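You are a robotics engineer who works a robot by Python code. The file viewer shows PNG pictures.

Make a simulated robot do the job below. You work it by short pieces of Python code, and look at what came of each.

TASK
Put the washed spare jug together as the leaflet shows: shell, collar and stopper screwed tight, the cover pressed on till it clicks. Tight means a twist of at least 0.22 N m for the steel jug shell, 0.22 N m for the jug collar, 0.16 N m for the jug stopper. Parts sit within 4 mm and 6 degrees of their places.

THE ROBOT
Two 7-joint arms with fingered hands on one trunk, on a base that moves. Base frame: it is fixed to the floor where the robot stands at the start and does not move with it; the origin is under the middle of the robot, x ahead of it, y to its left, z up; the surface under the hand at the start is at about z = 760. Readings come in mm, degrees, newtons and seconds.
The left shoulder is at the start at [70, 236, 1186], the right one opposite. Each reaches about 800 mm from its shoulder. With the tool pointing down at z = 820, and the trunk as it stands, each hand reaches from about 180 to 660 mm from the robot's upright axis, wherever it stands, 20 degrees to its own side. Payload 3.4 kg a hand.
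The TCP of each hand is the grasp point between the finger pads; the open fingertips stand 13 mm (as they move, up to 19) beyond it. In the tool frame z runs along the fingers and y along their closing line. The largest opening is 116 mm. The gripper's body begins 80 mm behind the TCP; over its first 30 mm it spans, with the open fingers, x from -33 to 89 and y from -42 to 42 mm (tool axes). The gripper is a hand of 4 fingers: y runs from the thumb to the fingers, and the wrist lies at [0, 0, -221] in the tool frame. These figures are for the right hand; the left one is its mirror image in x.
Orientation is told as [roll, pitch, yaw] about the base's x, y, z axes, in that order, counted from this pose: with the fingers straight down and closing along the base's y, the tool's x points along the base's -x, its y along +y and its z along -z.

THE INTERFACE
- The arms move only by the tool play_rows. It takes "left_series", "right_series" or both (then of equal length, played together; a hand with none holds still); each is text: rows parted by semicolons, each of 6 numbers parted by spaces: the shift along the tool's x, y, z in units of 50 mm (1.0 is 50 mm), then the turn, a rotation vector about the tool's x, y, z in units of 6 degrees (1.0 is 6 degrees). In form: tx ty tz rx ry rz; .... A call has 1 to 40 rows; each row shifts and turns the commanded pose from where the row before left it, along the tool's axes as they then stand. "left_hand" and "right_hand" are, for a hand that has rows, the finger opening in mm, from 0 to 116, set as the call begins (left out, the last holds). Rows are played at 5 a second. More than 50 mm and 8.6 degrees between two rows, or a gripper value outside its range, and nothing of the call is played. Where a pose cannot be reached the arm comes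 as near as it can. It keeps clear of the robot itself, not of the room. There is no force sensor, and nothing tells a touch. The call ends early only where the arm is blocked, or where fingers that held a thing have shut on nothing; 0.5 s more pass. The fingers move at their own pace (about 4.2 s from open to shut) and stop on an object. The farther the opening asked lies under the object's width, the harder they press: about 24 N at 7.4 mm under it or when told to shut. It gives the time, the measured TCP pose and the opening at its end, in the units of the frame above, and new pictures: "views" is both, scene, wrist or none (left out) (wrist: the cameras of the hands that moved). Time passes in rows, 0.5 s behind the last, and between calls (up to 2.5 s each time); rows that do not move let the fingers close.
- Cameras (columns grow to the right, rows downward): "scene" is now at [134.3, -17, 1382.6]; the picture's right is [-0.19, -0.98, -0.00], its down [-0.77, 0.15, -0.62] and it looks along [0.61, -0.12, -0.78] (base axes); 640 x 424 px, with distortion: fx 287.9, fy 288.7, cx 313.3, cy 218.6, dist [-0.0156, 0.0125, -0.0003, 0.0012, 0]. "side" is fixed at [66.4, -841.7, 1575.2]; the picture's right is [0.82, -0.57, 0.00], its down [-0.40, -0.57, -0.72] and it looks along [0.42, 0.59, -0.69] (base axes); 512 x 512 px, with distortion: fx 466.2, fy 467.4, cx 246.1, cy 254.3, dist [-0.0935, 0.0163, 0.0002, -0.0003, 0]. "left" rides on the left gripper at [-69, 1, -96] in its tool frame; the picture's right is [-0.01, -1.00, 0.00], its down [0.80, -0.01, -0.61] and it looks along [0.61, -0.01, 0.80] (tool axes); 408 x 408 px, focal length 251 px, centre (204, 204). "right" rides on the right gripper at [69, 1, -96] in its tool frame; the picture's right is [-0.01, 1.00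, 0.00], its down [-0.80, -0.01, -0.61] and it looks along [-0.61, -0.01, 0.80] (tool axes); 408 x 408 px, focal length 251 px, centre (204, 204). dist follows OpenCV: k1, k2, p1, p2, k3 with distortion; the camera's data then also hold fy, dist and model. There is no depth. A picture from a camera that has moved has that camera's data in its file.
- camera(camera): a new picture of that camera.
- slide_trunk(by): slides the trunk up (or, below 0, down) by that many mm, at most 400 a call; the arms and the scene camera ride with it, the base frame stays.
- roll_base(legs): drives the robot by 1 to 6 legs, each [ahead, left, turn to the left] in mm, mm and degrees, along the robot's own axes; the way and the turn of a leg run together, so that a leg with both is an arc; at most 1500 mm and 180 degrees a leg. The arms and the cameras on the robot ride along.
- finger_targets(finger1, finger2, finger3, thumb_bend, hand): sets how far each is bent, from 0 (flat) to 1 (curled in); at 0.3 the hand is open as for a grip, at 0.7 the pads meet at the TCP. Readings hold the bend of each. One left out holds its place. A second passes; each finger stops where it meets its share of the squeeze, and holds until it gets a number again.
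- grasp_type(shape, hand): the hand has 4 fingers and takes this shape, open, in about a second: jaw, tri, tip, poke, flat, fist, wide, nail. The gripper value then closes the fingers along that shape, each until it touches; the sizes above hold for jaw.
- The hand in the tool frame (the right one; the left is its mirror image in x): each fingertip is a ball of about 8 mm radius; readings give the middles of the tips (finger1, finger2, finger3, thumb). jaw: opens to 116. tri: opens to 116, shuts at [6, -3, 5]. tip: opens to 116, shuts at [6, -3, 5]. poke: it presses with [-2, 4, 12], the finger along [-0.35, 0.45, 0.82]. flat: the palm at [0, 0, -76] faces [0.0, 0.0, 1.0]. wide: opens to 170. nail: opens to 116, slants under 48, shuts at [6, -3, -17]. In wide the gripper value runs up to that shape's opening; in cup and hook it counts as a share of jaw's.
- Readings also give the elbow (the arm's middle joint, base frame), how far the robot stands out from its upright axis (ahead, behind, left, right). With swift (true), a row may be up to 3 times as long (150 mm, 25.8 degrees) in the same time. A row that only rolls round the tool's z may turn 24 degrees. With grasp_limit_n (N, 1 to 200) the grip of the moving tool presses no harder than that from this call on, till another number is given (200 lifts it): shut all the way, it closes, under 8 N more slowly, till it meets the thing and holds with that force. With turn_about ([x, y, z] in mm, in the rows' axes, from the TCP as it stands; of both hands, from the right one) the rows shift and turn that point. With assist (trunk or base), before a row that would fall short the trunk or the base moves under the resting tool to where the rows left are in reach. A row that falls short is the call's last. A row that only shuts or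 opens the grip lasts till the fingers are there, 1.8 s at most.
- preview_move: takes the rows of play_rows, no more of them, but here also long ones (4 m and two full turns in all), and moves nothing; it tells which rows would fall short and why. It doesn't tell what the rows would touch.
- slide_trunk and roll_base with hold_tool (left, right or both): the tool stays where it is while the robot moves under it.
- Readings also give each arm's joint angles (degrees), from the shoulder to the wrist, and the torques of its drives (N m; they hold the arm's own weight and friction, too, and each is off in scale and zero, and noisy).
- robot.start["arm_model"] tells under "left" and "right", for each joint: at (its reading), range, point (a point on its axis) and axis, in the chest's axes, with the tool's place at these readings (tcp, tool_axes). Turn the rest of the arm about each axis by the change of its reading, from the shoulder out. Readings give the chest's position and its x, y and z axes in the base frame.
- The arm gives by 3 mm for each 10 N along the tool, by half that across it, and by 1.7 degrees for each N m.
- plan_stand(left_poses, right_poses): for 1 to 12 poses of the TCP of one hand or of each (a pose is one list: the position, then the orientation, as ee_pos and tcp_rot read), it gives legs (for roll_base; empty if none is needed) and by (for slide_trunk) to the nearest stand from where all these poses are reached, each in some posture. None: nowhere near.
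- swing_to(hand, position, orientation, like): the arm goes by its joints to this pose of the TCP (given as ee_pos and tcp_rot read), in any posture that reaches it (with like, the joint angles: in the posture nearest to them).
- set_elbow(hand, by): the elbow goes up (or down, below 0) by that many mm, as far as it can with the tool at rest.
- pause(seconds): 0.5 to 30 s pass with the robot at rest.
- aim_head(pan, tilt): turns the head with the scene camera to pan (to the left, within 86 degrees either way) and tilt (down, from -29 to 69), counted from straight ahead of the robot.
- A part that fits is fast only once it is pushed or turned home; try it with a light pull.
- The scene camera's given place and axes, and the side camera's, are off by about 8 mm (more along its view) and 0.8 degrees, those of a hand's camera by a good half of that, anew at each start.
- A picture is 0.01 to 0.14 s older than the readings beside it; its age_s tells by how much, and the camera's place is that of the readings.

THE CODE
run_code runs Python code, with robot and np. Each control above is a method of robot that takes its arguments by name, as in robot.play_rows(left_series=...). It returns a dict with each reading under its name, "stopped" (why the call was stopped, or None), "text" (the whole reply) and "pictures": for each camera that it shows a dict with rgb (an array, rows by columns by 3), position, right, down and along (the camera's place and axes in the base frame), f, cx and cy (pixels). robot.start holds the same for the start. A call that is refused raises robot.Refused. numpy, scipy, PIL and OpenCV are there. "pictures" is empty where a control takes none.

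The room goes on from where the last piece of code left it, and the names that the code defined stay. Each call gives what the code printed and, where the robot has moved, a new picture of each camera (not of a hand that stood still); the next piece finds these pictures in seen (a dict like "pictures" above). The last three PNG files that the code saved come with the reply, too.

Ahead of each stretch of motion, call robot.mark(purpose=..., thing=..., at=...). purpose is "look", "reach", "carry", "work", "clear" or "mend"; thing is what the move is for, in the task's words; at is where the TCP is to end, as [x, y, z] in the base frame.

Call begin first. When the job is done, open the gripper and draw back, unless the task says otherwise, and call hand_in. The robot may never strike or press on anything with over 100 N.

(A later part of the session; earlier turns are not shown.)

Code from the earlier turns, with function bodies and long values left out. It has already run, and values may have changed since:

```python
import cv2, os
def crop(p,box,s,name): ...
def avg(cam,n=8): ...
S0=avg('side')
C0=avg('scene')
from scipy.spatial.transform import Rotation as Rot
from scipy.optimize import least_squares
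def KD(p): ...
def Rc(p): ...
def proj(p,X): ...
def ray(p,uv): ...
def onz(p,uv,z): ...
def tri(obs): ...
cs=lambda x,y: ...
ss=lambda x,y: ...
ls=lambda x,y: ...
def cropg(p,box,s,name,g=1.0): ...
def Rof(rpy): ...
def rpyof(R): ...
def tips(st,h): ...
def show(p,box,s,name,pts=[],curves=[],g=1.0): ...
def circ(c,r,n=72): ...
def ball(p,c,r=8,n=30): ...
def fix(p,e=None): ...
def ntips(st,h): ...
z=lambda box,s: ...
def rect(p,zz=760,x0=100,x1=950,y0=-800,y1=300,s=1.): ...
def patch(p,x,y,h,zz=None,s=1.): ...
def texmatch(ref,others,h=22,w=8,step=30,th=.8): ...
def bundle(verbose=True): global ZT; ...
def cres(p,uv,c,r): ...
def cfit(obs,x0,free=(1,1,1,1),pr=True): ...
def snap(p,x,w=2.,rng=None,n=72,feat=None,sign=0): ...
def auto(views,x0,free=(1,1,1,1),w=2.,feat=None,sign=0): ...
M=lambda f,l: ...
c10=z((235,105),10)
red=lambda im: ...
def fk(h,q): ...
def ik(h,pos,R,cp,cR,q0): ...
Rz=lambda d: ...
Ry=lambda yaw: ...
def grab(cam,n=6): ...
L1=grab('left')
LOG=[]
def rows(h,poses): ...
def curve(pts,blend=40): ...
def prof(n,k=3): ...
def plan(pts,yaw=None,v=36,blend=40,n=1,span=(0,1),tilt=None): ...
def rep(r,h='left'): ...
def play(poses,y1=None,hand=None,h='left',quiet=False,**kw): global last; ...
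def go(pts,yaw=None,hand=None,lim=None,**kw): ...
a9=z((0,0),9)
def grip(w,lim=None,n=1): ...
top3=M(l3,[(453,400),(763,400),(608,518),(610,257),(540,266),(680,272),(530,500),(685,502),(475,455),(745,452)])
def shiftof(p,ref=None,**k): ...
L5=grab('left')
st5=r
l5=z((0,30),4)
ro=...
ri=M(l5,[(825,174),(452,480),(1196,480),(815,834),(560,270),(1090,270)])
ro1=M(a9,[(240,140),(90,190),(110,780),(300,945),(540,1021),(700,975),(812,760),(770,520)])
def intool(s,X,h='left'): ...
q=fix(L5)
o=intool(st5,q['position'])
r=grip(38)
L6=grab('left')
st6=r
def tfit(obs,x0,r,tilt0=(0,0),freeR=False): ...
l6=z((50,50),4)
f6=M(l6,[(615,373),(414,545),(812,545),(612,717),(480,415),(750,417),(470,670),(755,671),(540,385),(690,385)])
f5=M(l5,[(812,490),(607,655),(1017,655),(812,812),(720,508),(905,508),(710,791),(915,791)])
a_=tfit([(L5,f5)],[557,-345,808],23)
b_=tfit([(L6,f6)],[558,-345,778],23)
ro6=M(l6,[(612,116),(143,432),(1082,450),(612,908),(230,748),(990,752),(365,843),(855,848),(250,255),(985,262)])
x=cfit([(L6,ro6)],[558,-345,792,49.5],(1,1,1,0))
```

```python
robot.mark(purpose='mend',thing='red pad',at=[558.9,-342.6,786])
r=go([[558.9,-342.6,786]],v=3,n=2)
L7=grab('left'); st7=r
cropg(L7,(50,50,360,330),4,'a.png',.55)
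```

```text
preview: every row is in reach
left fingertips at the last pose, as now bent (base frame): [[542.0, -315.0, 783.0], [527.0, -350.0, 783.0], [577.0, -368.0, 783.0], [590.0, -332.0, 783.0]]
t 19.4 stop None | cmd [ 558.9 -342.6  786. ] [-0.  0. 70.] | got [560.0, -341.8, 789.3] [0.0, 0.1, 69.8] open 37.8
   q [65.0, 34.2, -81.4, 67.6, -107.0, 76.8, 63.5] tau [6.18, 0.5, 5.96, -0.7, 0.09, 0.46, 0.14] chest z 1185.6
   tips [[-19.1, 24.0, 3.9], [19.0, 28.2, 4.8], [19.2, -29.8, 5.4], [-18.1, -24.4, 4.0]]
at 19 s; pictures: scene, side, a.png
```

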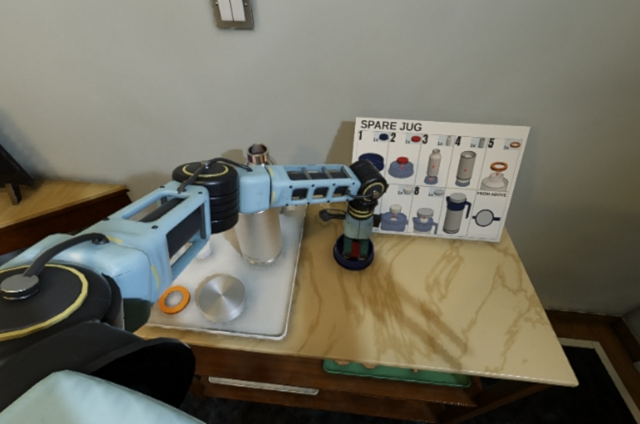

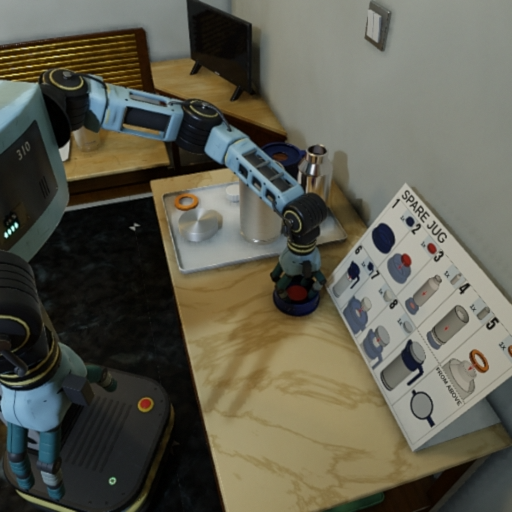

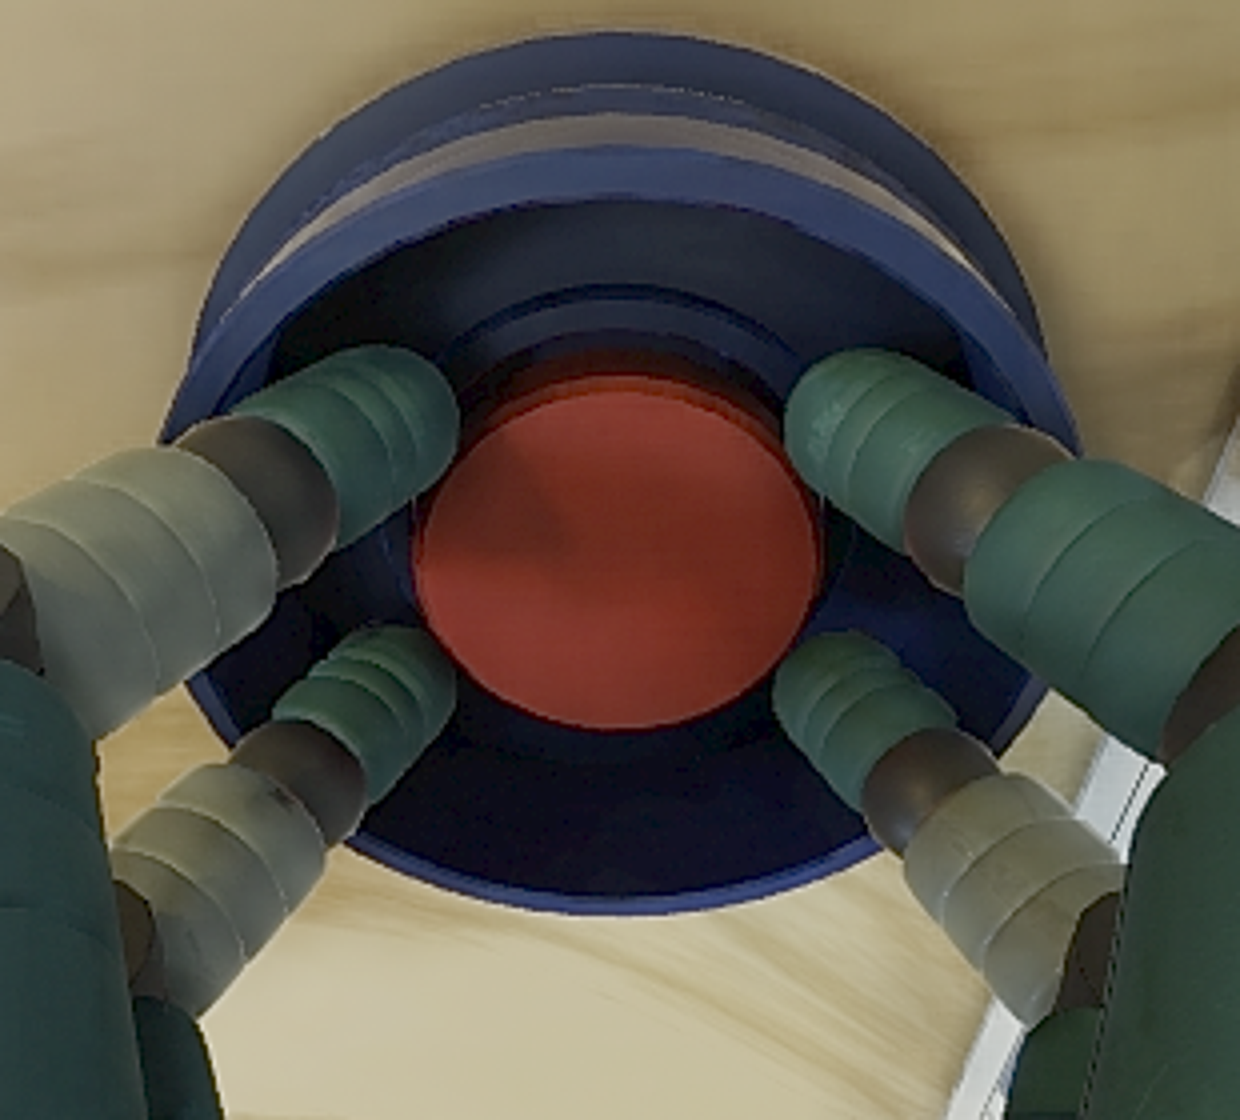

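```python
def cont(p,ch,th,box):
    im=p['rgb'].astype(np.float32); f=ch(im); s=6
    f=cv2.resize(f[box[1]:box[3],box[0]:box[2]],None,fx=s,fy=s,interpolation=cv2.INTER_CUBIC)
    cn,_=cv2.findContours((f>th).astype(np.uint8),cv2.RETR_EXTERNAL,cv2.CHAIN_APPROX_NONE); cn=max(cn,key=cv2.contourArea)[:,0]
    return (cn+.5)/s-.5+box[:2]
f7=M(l6,[(622,389),(422,558),(818,558),(618,728),(488,430),(756,433),(478,681),(760,683),(548,401),(697,402)])
tfit([(L7,f7)],[558,-345,778],23)
ro7=M(l6,[(625,146),(160,440),(1082,450),(618,916),(228,746),(1002,760),(348,845),(885,850),(260,275),(990,285)])
x=cfit([(L7,ro7)],[558,-345,792,49.5],(1,1,1,0)); tfit([(L7,ro7)],x[:3],49.5); tfit([(L6,ro6)],x[:3],49.5); tfit([(L5,ro)],x[:3],49.5)
S7=grab('side',10); C7=grab('scene',10); L7=grab('left',14)
cropg(L7,(135,110,275,250),9,'a.png',.4); cropg(S7,(265,255,330,325),14,'b.png',.5); cropg(L5,(135,110,275,250),9,'c.png',.4)
```

```text
tfit [ 559.96 -345.05  781.44   -3.52    1.22] rms 0.31
[ 559.78 -345.63  791.57   49.5 ] rms 0.32 n 10
tfit [ 559.63 -345.6   791.5    -0.2    -0.27] rms 0.38
tfit [ 558.23 -345.26  792.69   -0.09    0.33] rms 0.51
tfit [ 558.59 -344.59  793.      0.32    0.22] rms 0.48
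at 19 s; pictures: a.png, b.png, c.png
```

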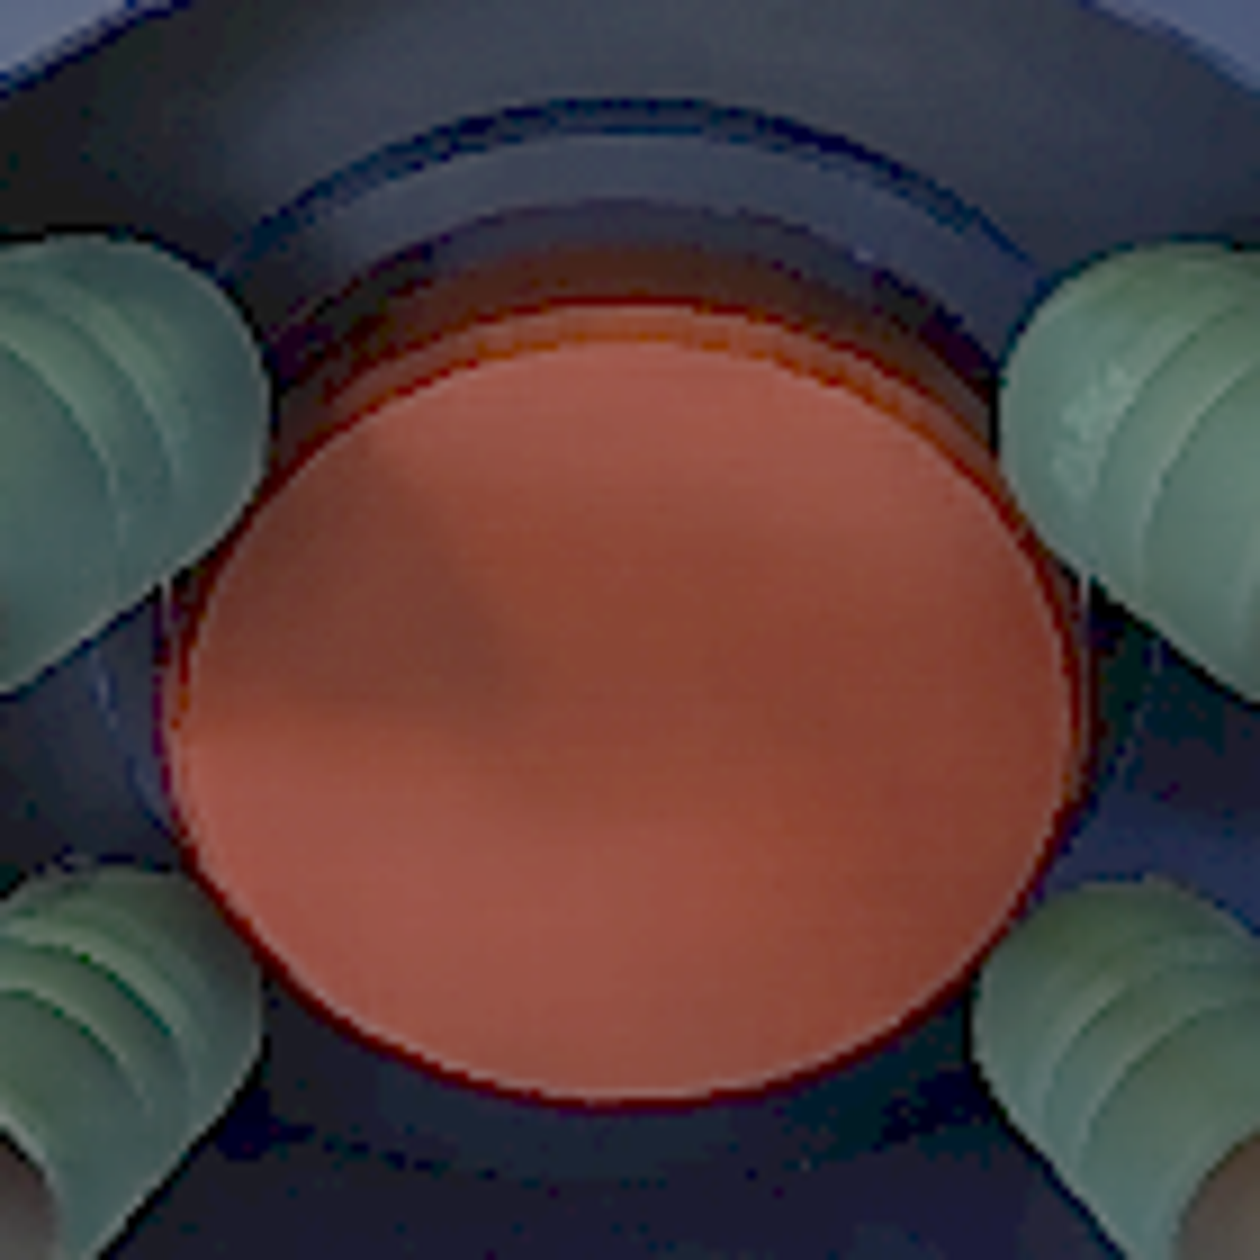

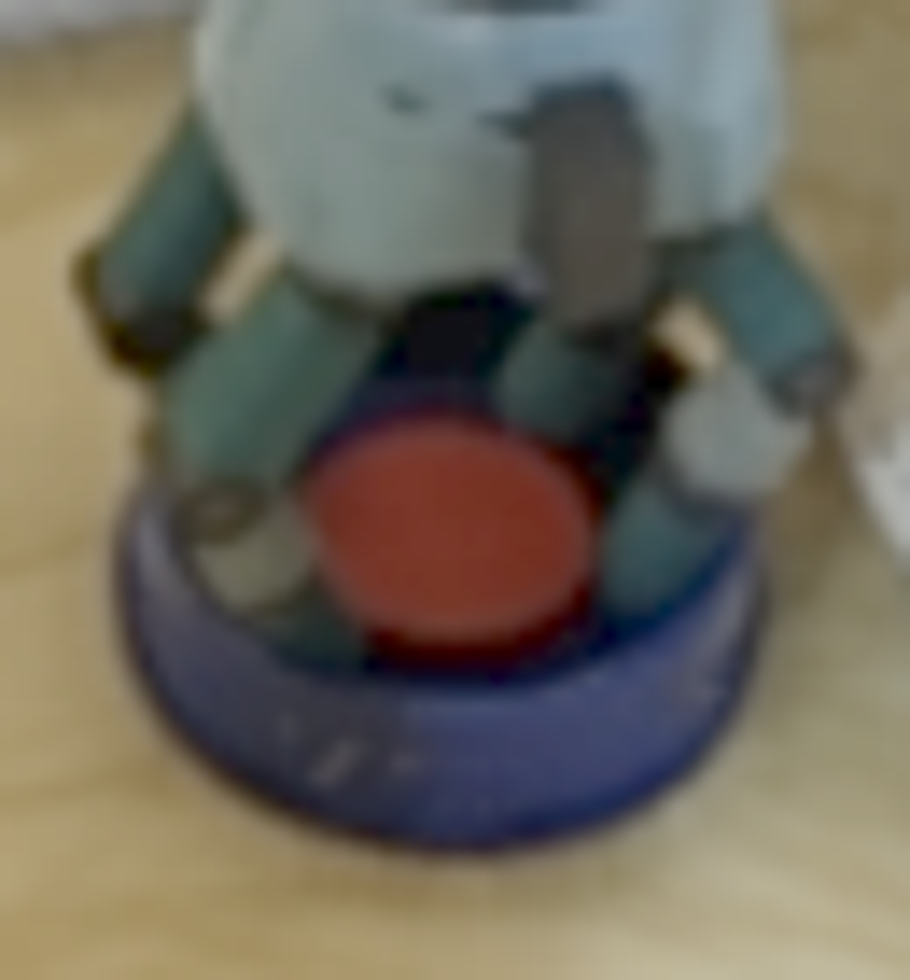

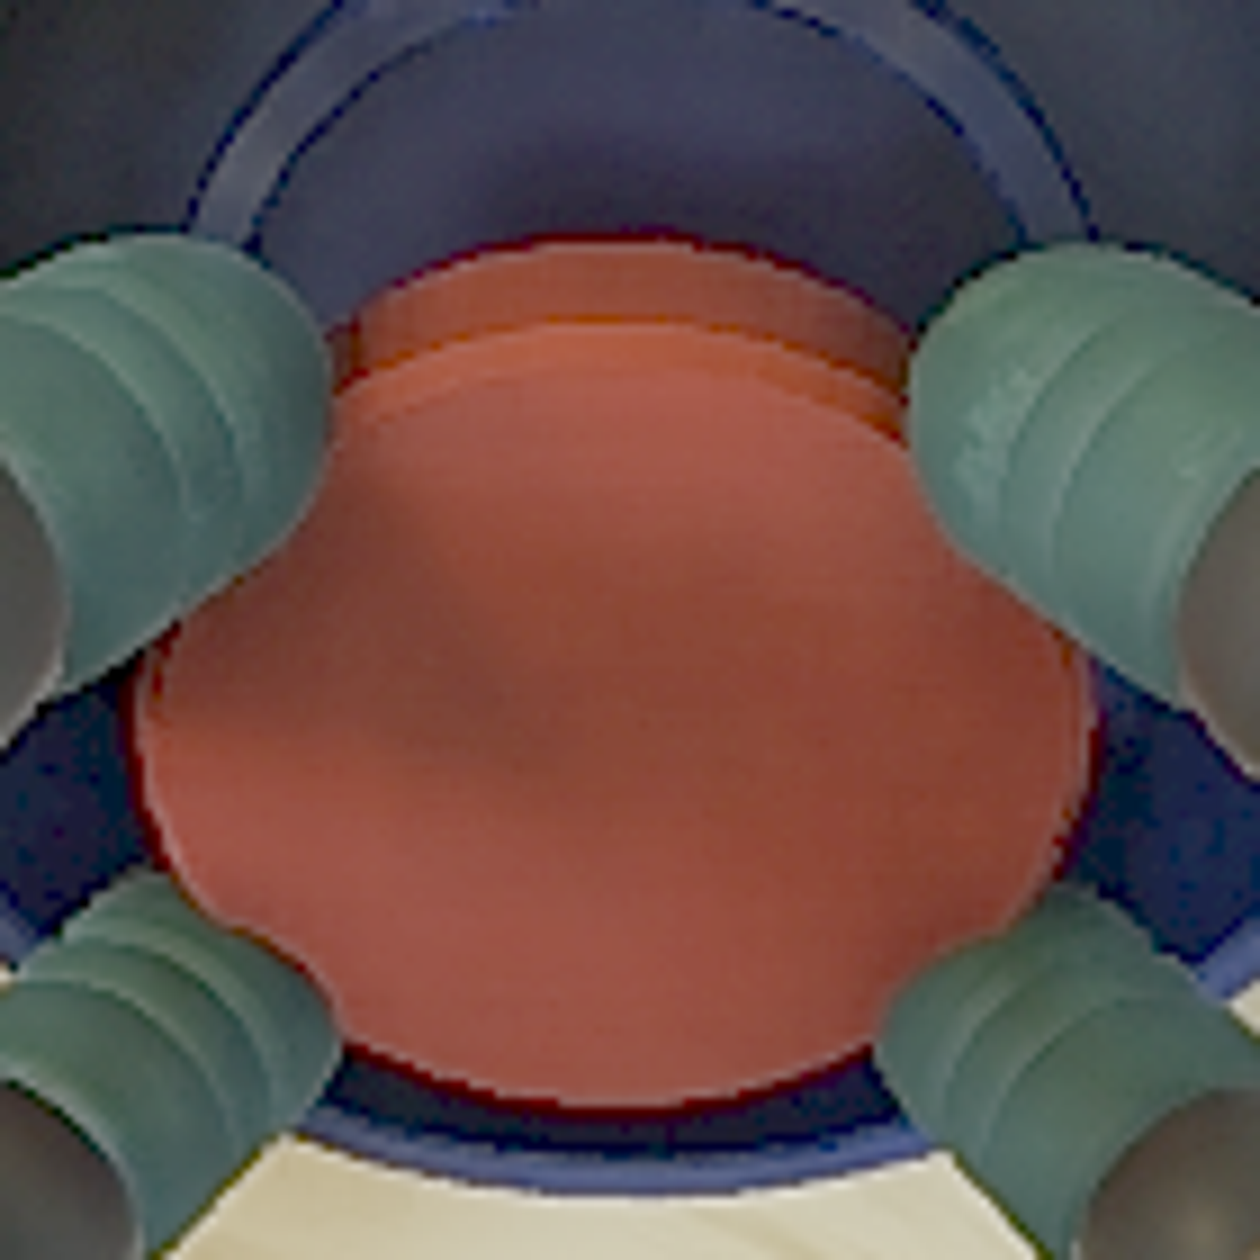

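```python
r=grip(34.5)
L8=grab('left',10); st8=r
cropg(L8,(50,50,360,330),4,'a.png',.5)
```

```text
t 20.2 stop None | cmd [ 558.9 -342.6  786. ] [-0.  0. 70.] | got [559.2, -340.6, 786.7] [-0.2, 0.0, 69.8] open 32.1
   q [64.9, 34.2, -81.5, 67.7, -107.2, 76.7, 63.5] tau [7.74, 0.11, 7.55, -0.33, 0.07, 0.14, 0.17] chest z 1185.6
   tips [[-19.2, 20.2, 3.6], [19.3, 23.7, 4.1], [19.2, -26.1, 4.8], [-18.9, -23.0, 4.0]]
at 20 s; pictures: scene, left, side, a.png
```

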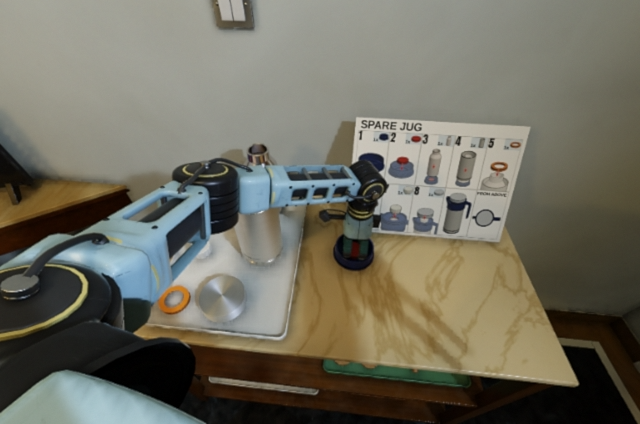

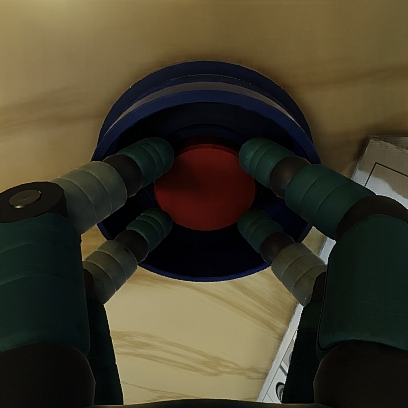

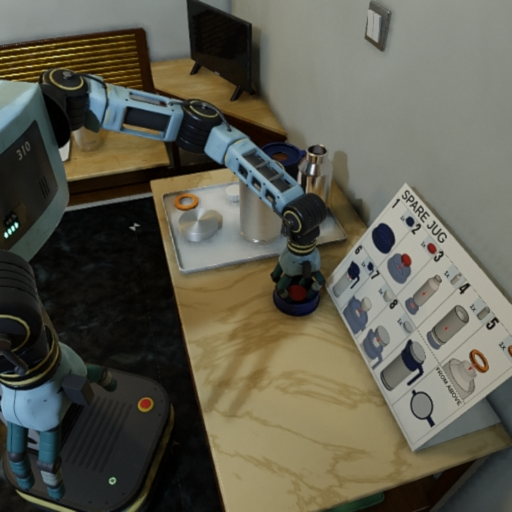

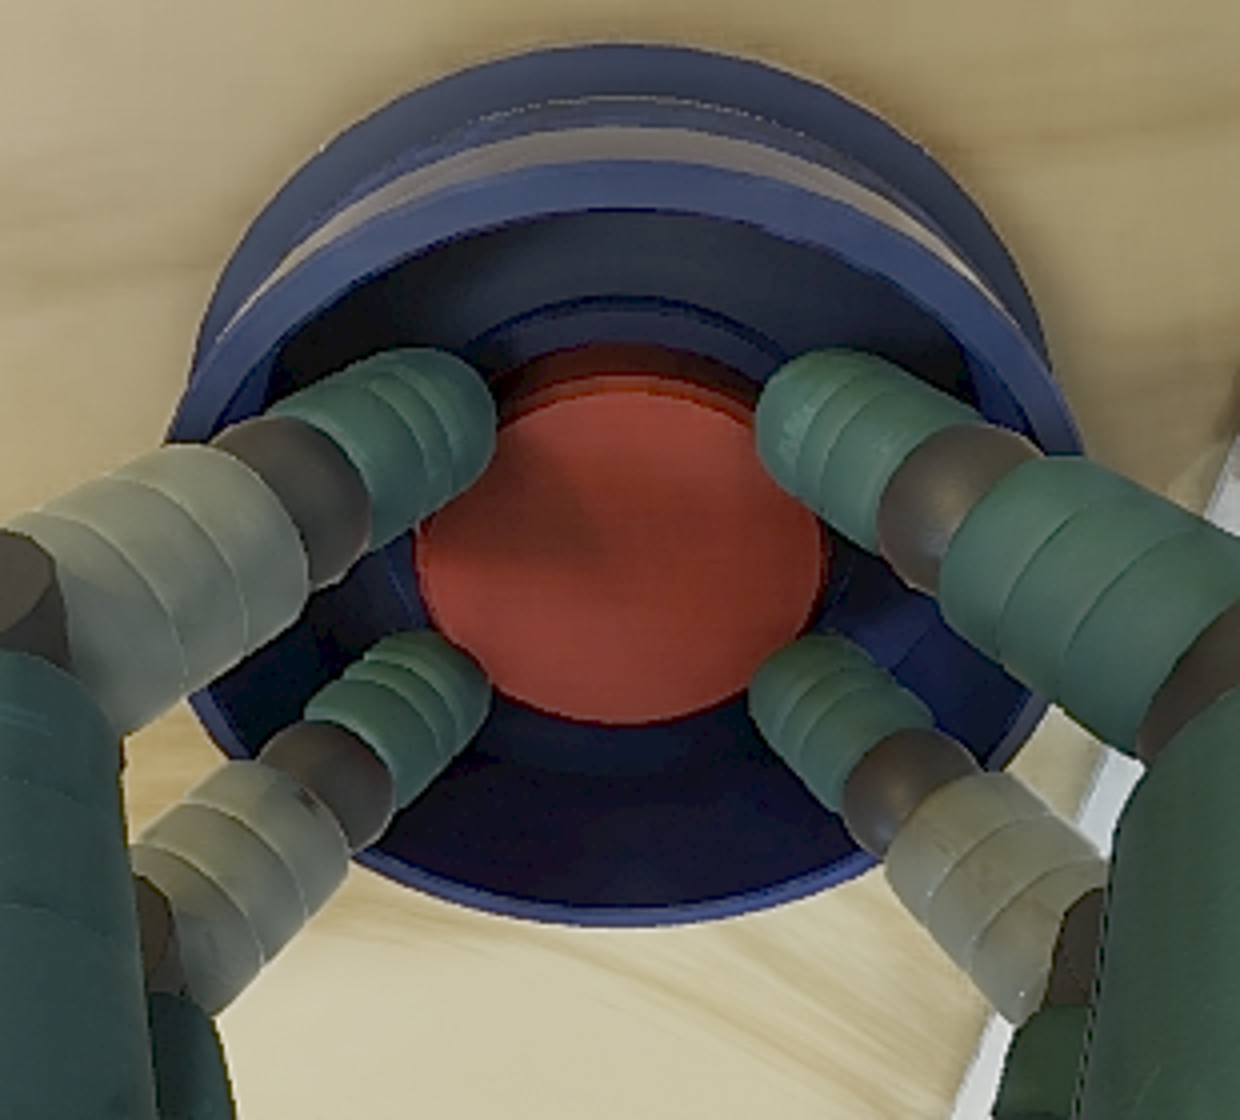

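```python
f8=M(l6,[(625,391),(427,555),(820,555),(622,724),(540,410),(710,411),(520,700),(725,699),(445,630),(803,630)])
t8=tfit([(L8,f8)],[558,-345,778],22.7)
ro8=M(l6,[(628,160),(165,442),(1084,452),(620,928),(230,760),(1005,770),(350,858),(885,862),(260,290),(990,292)])
tfit([(L8,ro8)],[558,-345,792],49.5)
```

```text
tfit [ 559.53 -343.37  780.7    -1.53    0.54] rms 0.27
tfit [ 558.83 -344.81  791.6    -0.42    0.11] rms 0.45
at 20 s; pictures: none, as the robot has not moved
```

```python
robot.mark(purpose='clear',thing='red pad',at=[559,-344,830])
r=go([[559,-344,830]],hand=40,v=22)
L9=grab('left'); st9=r
robot.mark(purpose='reach',thing='jug liner',at=[771,-146,917])
r=go([[575,-328,1020],[771,-146.5,1020],[771,-146.5,1000]],hand=98,blend=90,v=40)
L10=grab('left'); st10=r; C10=grab('scene'); S10=grab('side')
cropg(L9,(90,20,320,240),4,'a.png',.5)
cur=[circ([771,-145.6,975],23),circ([771,-145.6,975],25.5),circ([771,-145.6,925],42.5)]
show(fix(L10),(0,0,408,340),3.5,'b.png',[],cur,g=.7)
```

```text
preview: every row is in reach
left fingertips at the last pose, as now bent (base frame): [[546.0, -318.0, 827.0], [530.0, -352.0, 827.0], [577.0, -369.0, 827.0], [587.0, -333.0, 827.0]]
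t 21.5 stop None | cmd [ 559. -344.  830.] [-0.  0. 70.] | got [560.0, -342.9, 831.1] [-0.2, 0.1, 69.8] open 40.2
   q [68.5, 36.7, -79.9, 72.6, -105.6, 81.9, 65.1] tau [8.12, -0.54, 8.44, -0.3, 0.15, 0.19, 0.17] chest z 1185.6
   tips [[-19.0, 27.6, 4.7], [18.9, 27.7, 4.5], [19.0, -27.9, 4.8], [-18.8, -28.3, 4.4]]
preview: every row is in reach
left fingertips at the last pose, as now bent (base frame): [[751.0, -118.0, 995.0], [738.0, -153.0, 996.0], [791.0, -173.0, 995.0], [804.0, -137.0, 996.0]]
t 25.3 stop None | cmd [ 771.  -146.5 1000. ] [-0.  0. 70.] | got [772.7, -143.8, 999.9] [-0.1, 0.1, 69.8] open 96.4
   q [85.8, 57.0, -73.0, 51.4, -100.2, 98.8, 22.8] tau [6.5, 0.11, 7.02, -0.18, 0.11, 0.11, 0.21] chest z 1185.7
   tips [[-18.3, 57.2, 4.9], [19.0, 57.3, 4.9], [19.9, -55.9, 5.1], [-19.2, -56.6, 4.5]]
at 25 s; pictures: scene, left, side, a.png, b.png
```

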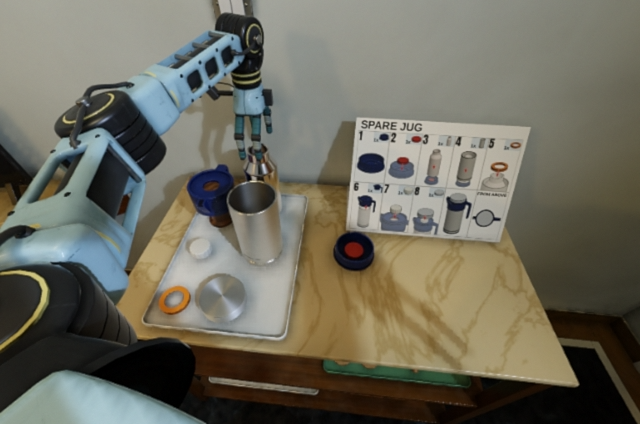

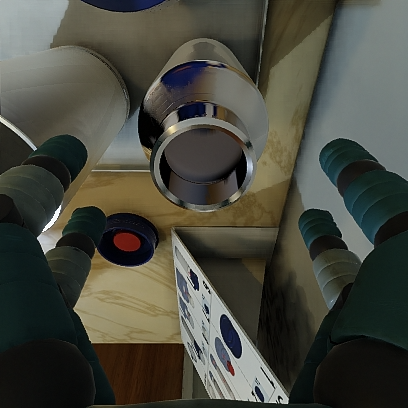

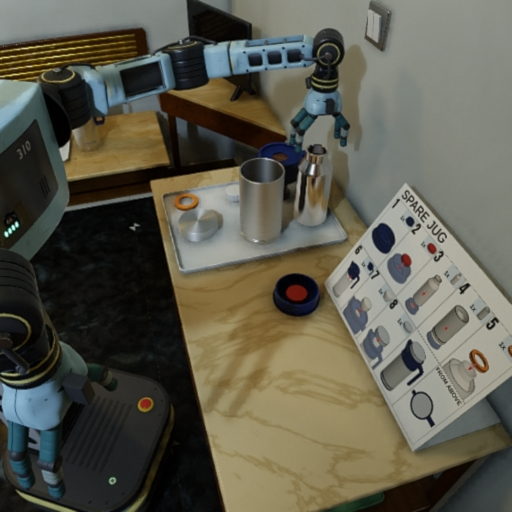

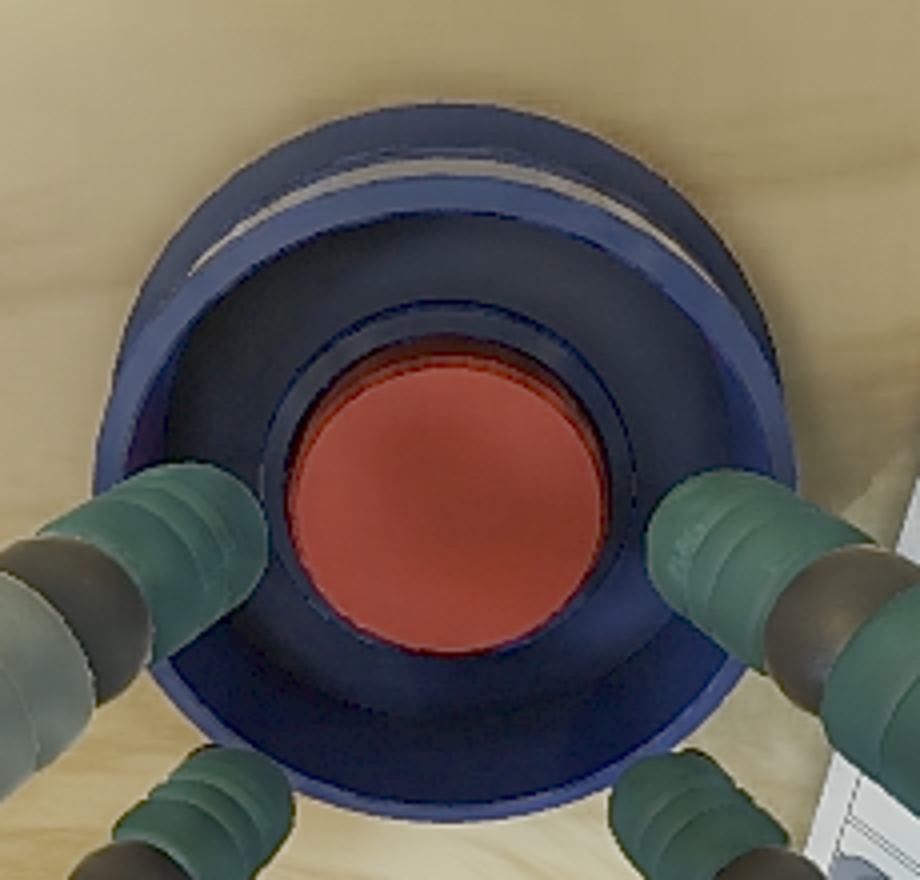

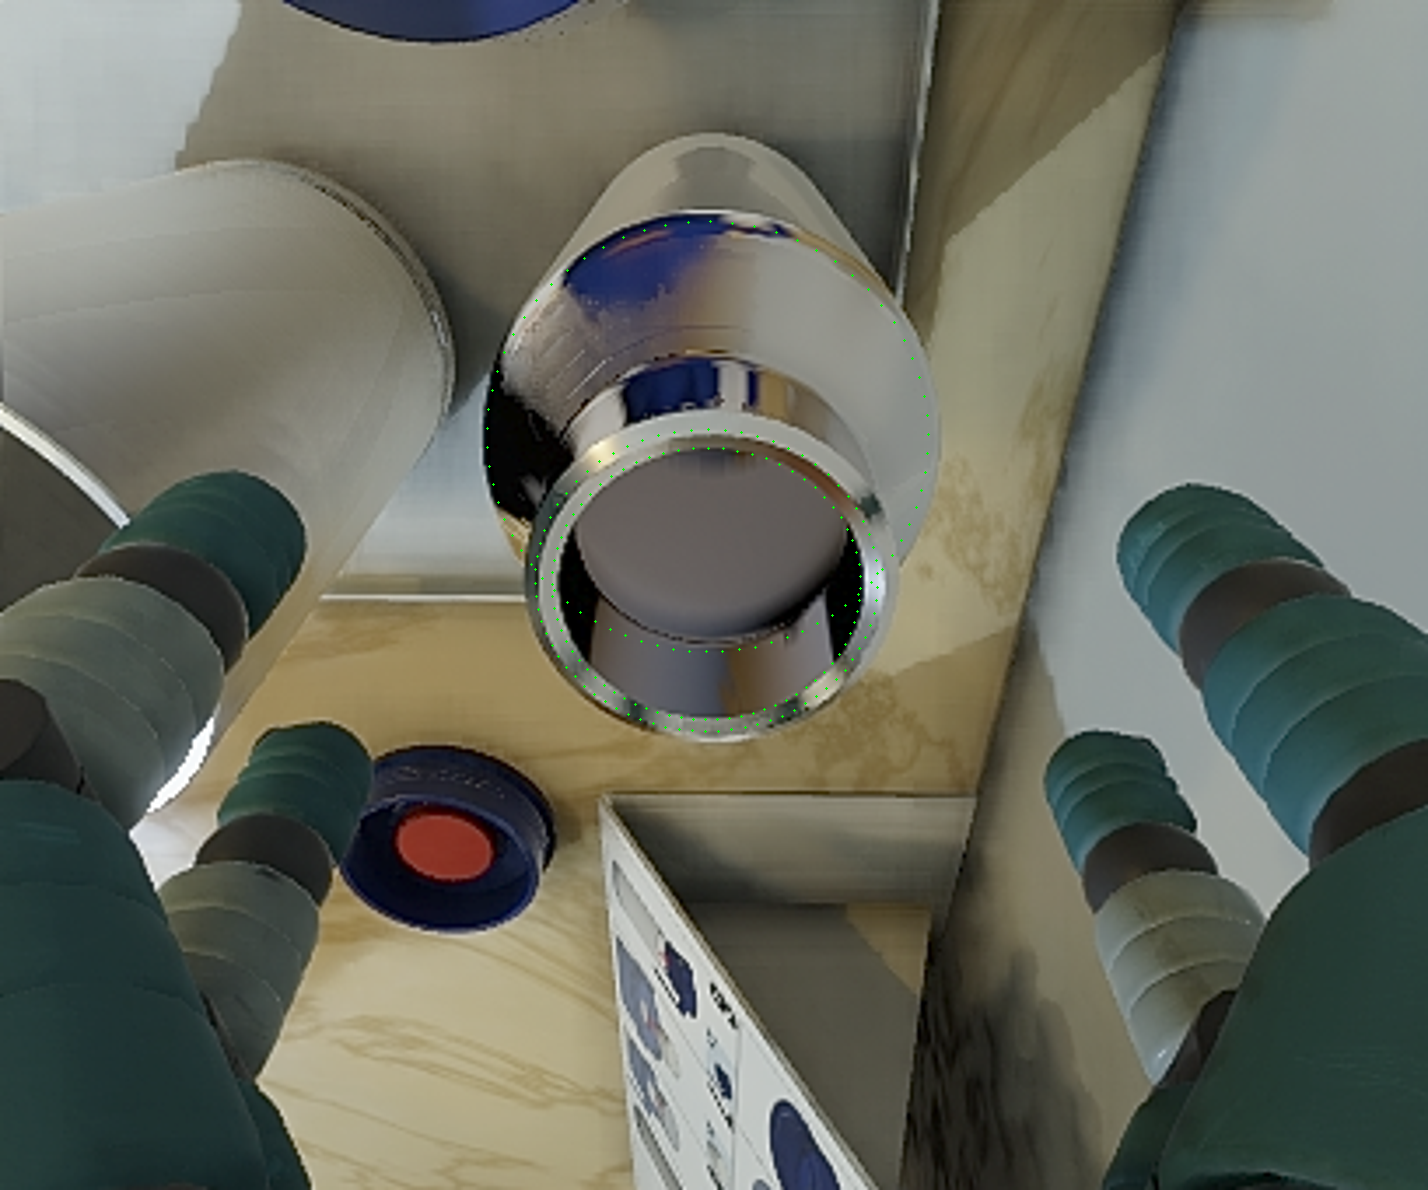

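```python
l35=z((0,0),3.5)
ni=M(l35,[(710,447),(557,585),(865,585),(710,717),(605,485),(815,485),(600,680),(820,680)])
lt=cfit([(L10,ni),(S0,M(ss,[(947,180),(1060,180),(1004,211),(1000,151),(965,203),(1045,203)])),(C0,M(c10,[(783,145),(970,145),(875,190),(875,95),(810,178),(945,178)]))],[771,-145,975,23])
for zz in (974,975,976): cfit([(L10,ni)],[771,-145,zz,23],(1,1,0,1))
cfit([(L10,M(l35,[(710,411),(524,575),(899,575),(710,743),(580,460),(845,460)]))],lt,(0,0,1,1))
sh=M(l35,[(710,209),(483,440),(942,440),(520,325),(905,325),(610,236),(815,238),(500,528),(922,530)])
cfit([(L10,sh)],[*lt[:2],925,43],(0,0,1,1)); cfit([(L10,sh)],[*lt[:2],925,43],(1,1,0,1))
cfit([(L10,M(l35,[(712,133),(650,150),(775,150),(620,178),(805,178)]))],[*lt[:2],775,43.5],(1,1,0,0))
l9=z((90,20),4)
ro9=M(l9,[(450,173),(93,490),(798,490),(445,825),(200,268),(700,270),(160,690),(735,690),(300,795),(600,793)])
cfit([(L9,ro9)],[558,-345,792,49.5],(1,1,1,0)); tfit([(L9,M(l9,[(450,366),(296,510),(601,510),(447,654),(342,407),(558,408),(340,612),(556,612)]))],[558,-345,780],22.7)
for c_,R_,r_ in LOG: print(np.array(r_['left_ee_pos'])-c_,end=' ')
```

```text
[ 771.6  -145.68  975.08   22.93] rms 0.26 n 20
[ 771.4  -146.28  974.     23.15] rms 0.29 n 8
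[ 771.59 -145.74  975.     22.95] rms 0.29 n 8
[ 771.78 -145.19  976.     22.75] rms 0.29 n 8
[ 771.6  -145.68  975.24   27.85] rms 0.4 n 6
[ 771.6  -145.68  927.16   43.83] rms 0.47 n 9
[ 771.5  -146.54  925.     44.37] rms 0.39 n 9
[ 772.11 -145.17  775.     43.5 ] rms 0.28 n 5
[ 558.28 -345.92  792.25   49.5 ] rms 0.28 n 10
tfit [ 559.21 -343.81  782.4    -1.62    2.21] rms 0.06
[ 0.4  0.8 -1.4] [0.2 2.7 1.5] [0.2 2.5 1.3] [0.3 0.7 0.8] [-0.4  0.9  0.1] [ 0.1 -0.6  1.3] [0.4 0.3 1.2] [1.1 0.8 3.3] [0.3 2.  0.7] [1.  1.1 1.1] [ 1.7  2.7 -0.1]
at 25 s; pictures: none, as the robot has not moved
```

```python
p10=M(l35,[(397,843),(494,850),(445,810),(447,882),(412,818),(480,821),(412,868),(482,872)])
x=auto([(C10,[(-100,60)]),(S10,[(-30,130)]),(L9,[(160,340)]),(L10,[(140,310)])],[558.5,-344.5,781,23],feat=red,sign=-1,w=2)
r=go([[769.9,-148.4,975],[769.9,-148.4,917]],v=22,blend=10)
r=grip(0,16)
L11=grab('left'); st11=r; C11=grab('scene'); S11=grab('side')
cropg(L11,(0,0,408,408),3,'a.png',.7)
```

```text
[ 558.73 -344.28  779.4    23.92] rms 0.3 n 138
preview: every row is in reach
left fingertips at the last pose, as now bent (base frame): [[723.0, -110.0, 912.0], [710.0, -145.0, 912.0], [817.0, -185.0, 912.0], [830.0, -149.0, 913.0]]
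t 26.9 stop None | cmd [ 769.9 -148.4  917. ] [-0.  0. 70.] | got [770.3, -147.1, 917.1] [-0.1, 0.1, 69.8] open 96.4
   q [76.0, 56.6, -73.8, 51.3, -98.6, 88.5, 23.2] tau [6.73, 0.63, 6.83, -0.86, 0.08, -0.04, 0.17] chest z 1185.7
   tips [[-18.3, 57.2, 4.9], [19.0, 57.3, 4.9], [19.9, -55.9, 5.1], [-19.2, -56.6, 4.5]]
t 28.7 stop None | cmd [ 769.9 -148.4  917. ] [-0.  0. 70.] | got [770.3, -147.2, 917.0] [-0.1, 0.1, 69.8] open 74.1
   q [76.0, 56.7, -73.8, 51.3, -98.6, 88.5, 23.2] tau [6.87, 0.48, 6.99, -0.19, 0.16, 0.1, 0.2] chest z 1185.7
   tips [[-19.2, 46.1, 4.7], [19.2, 42.7, 5.1], [18.9, -43.7, 5.3], [-19.4, -46.2, 5.0]]
at 29 s; pictures: scene, left, side, a.png
```

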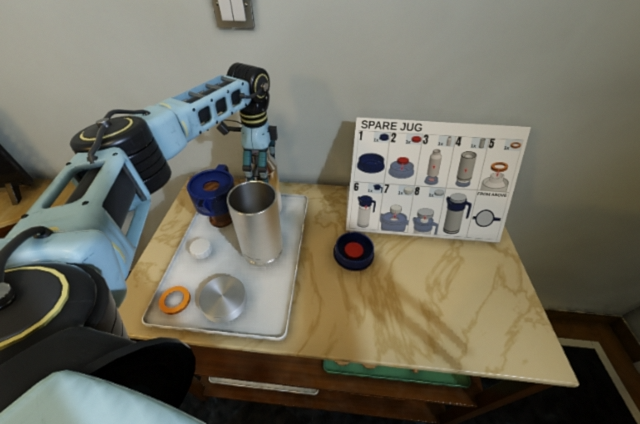

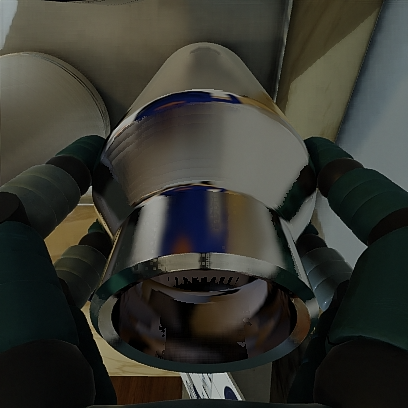

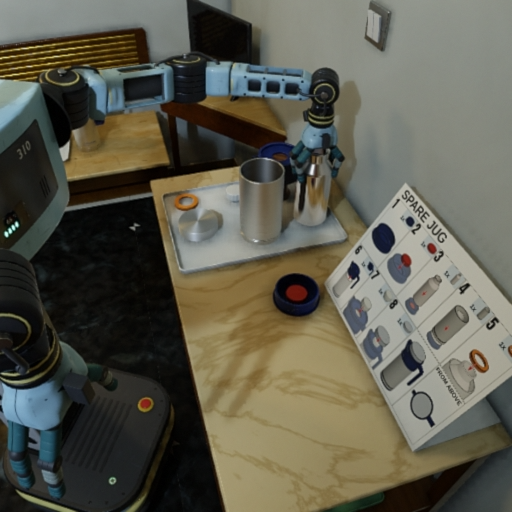

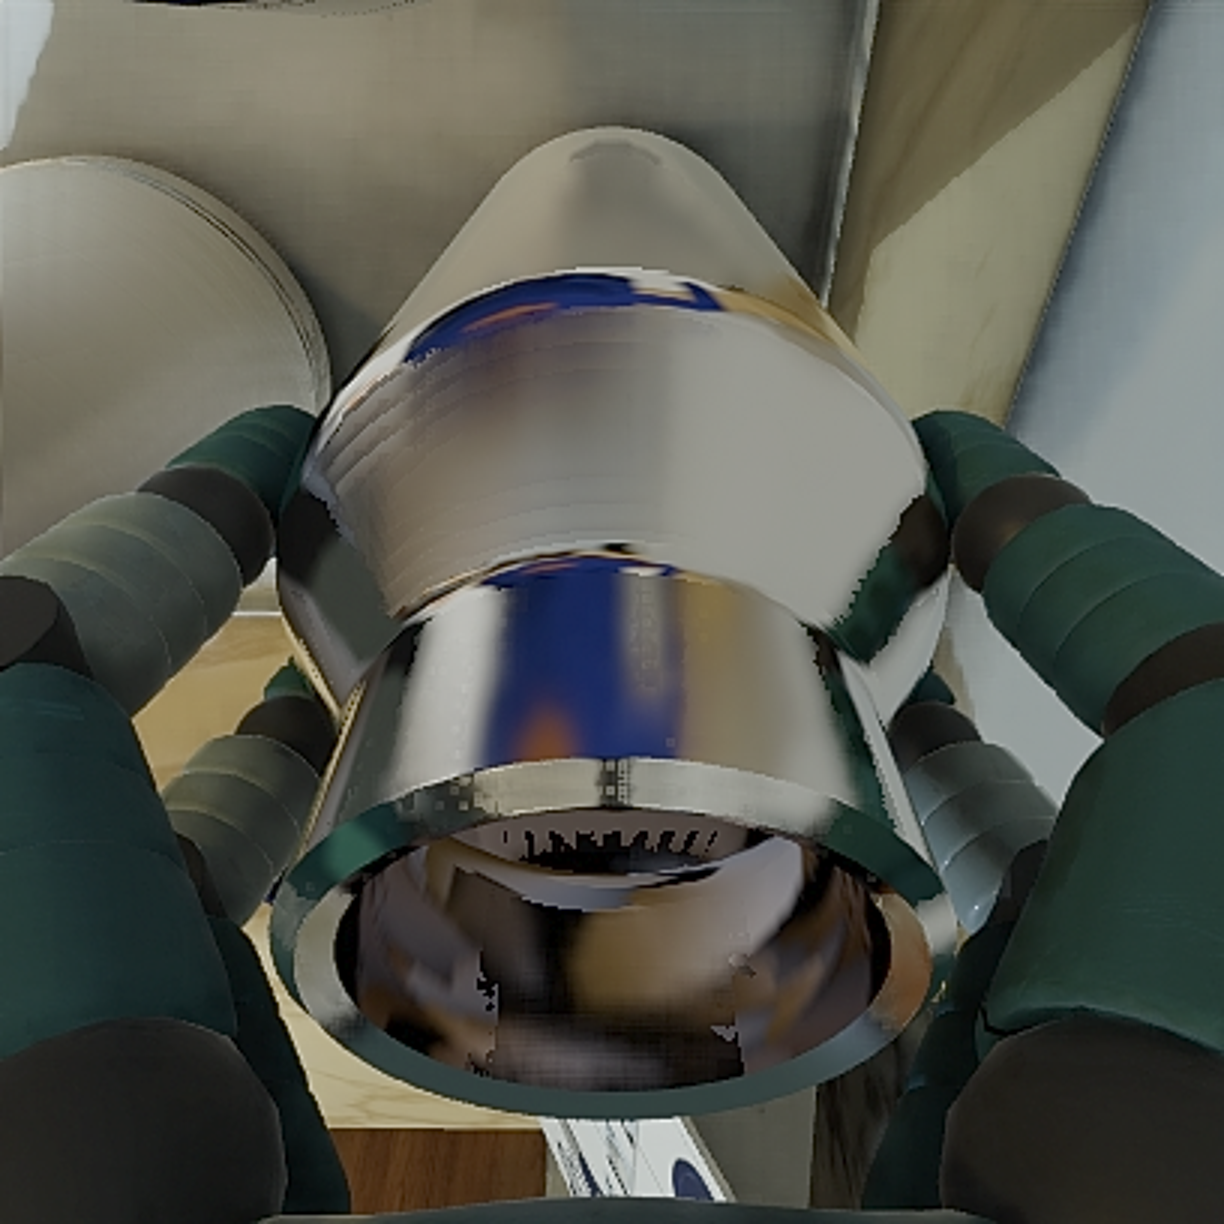

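```python
robot.mark(purpose='carry',thing='jug liner',at=[557.4,-347.8,932])
r=go([[769.9,-148.4,968],[690,-238,968],[556.9,-348.8,968],[556.9,-348.8,953]],v=26,blend=25)
L12=grab('left'); st12=r; C12=grab('scene'); S12=grab('side')
cropg(L12,(0,0,408,408),3,'a.png',.7)
```

```text
preview: every row is in reach
left fingertips at the last pose, as now bent (base frame): [[520.0, -314.0, 949.0], [510.0, -350.0, 949.0], [592.0, -380.0, 949.0], [607.0, -345.0, 949.0]]
t 33.1 stop None | cmd [ 556.9 -348.8  953. ] [-0.  0. 70.] | got [556.5, -347.0, 953.8] [-0.1, 0.1, 69.8] open 74.1
   q [79.8, 39.0, -76.2, 78.9, -99.3, 95.4, 68.1] tau [9.17, -0.03, 9.96, -0.17, 0.09, 0.14, 0.22] chest z 1185.6
   tips [[-19.2, 46.1, 4.7], [19.2, 42.7, 5.1], [18.9, -43.7, 5.3], [-19.4, -46.2, 5.0]]
at 33 s; pictures: scene, left, side, a.png
```

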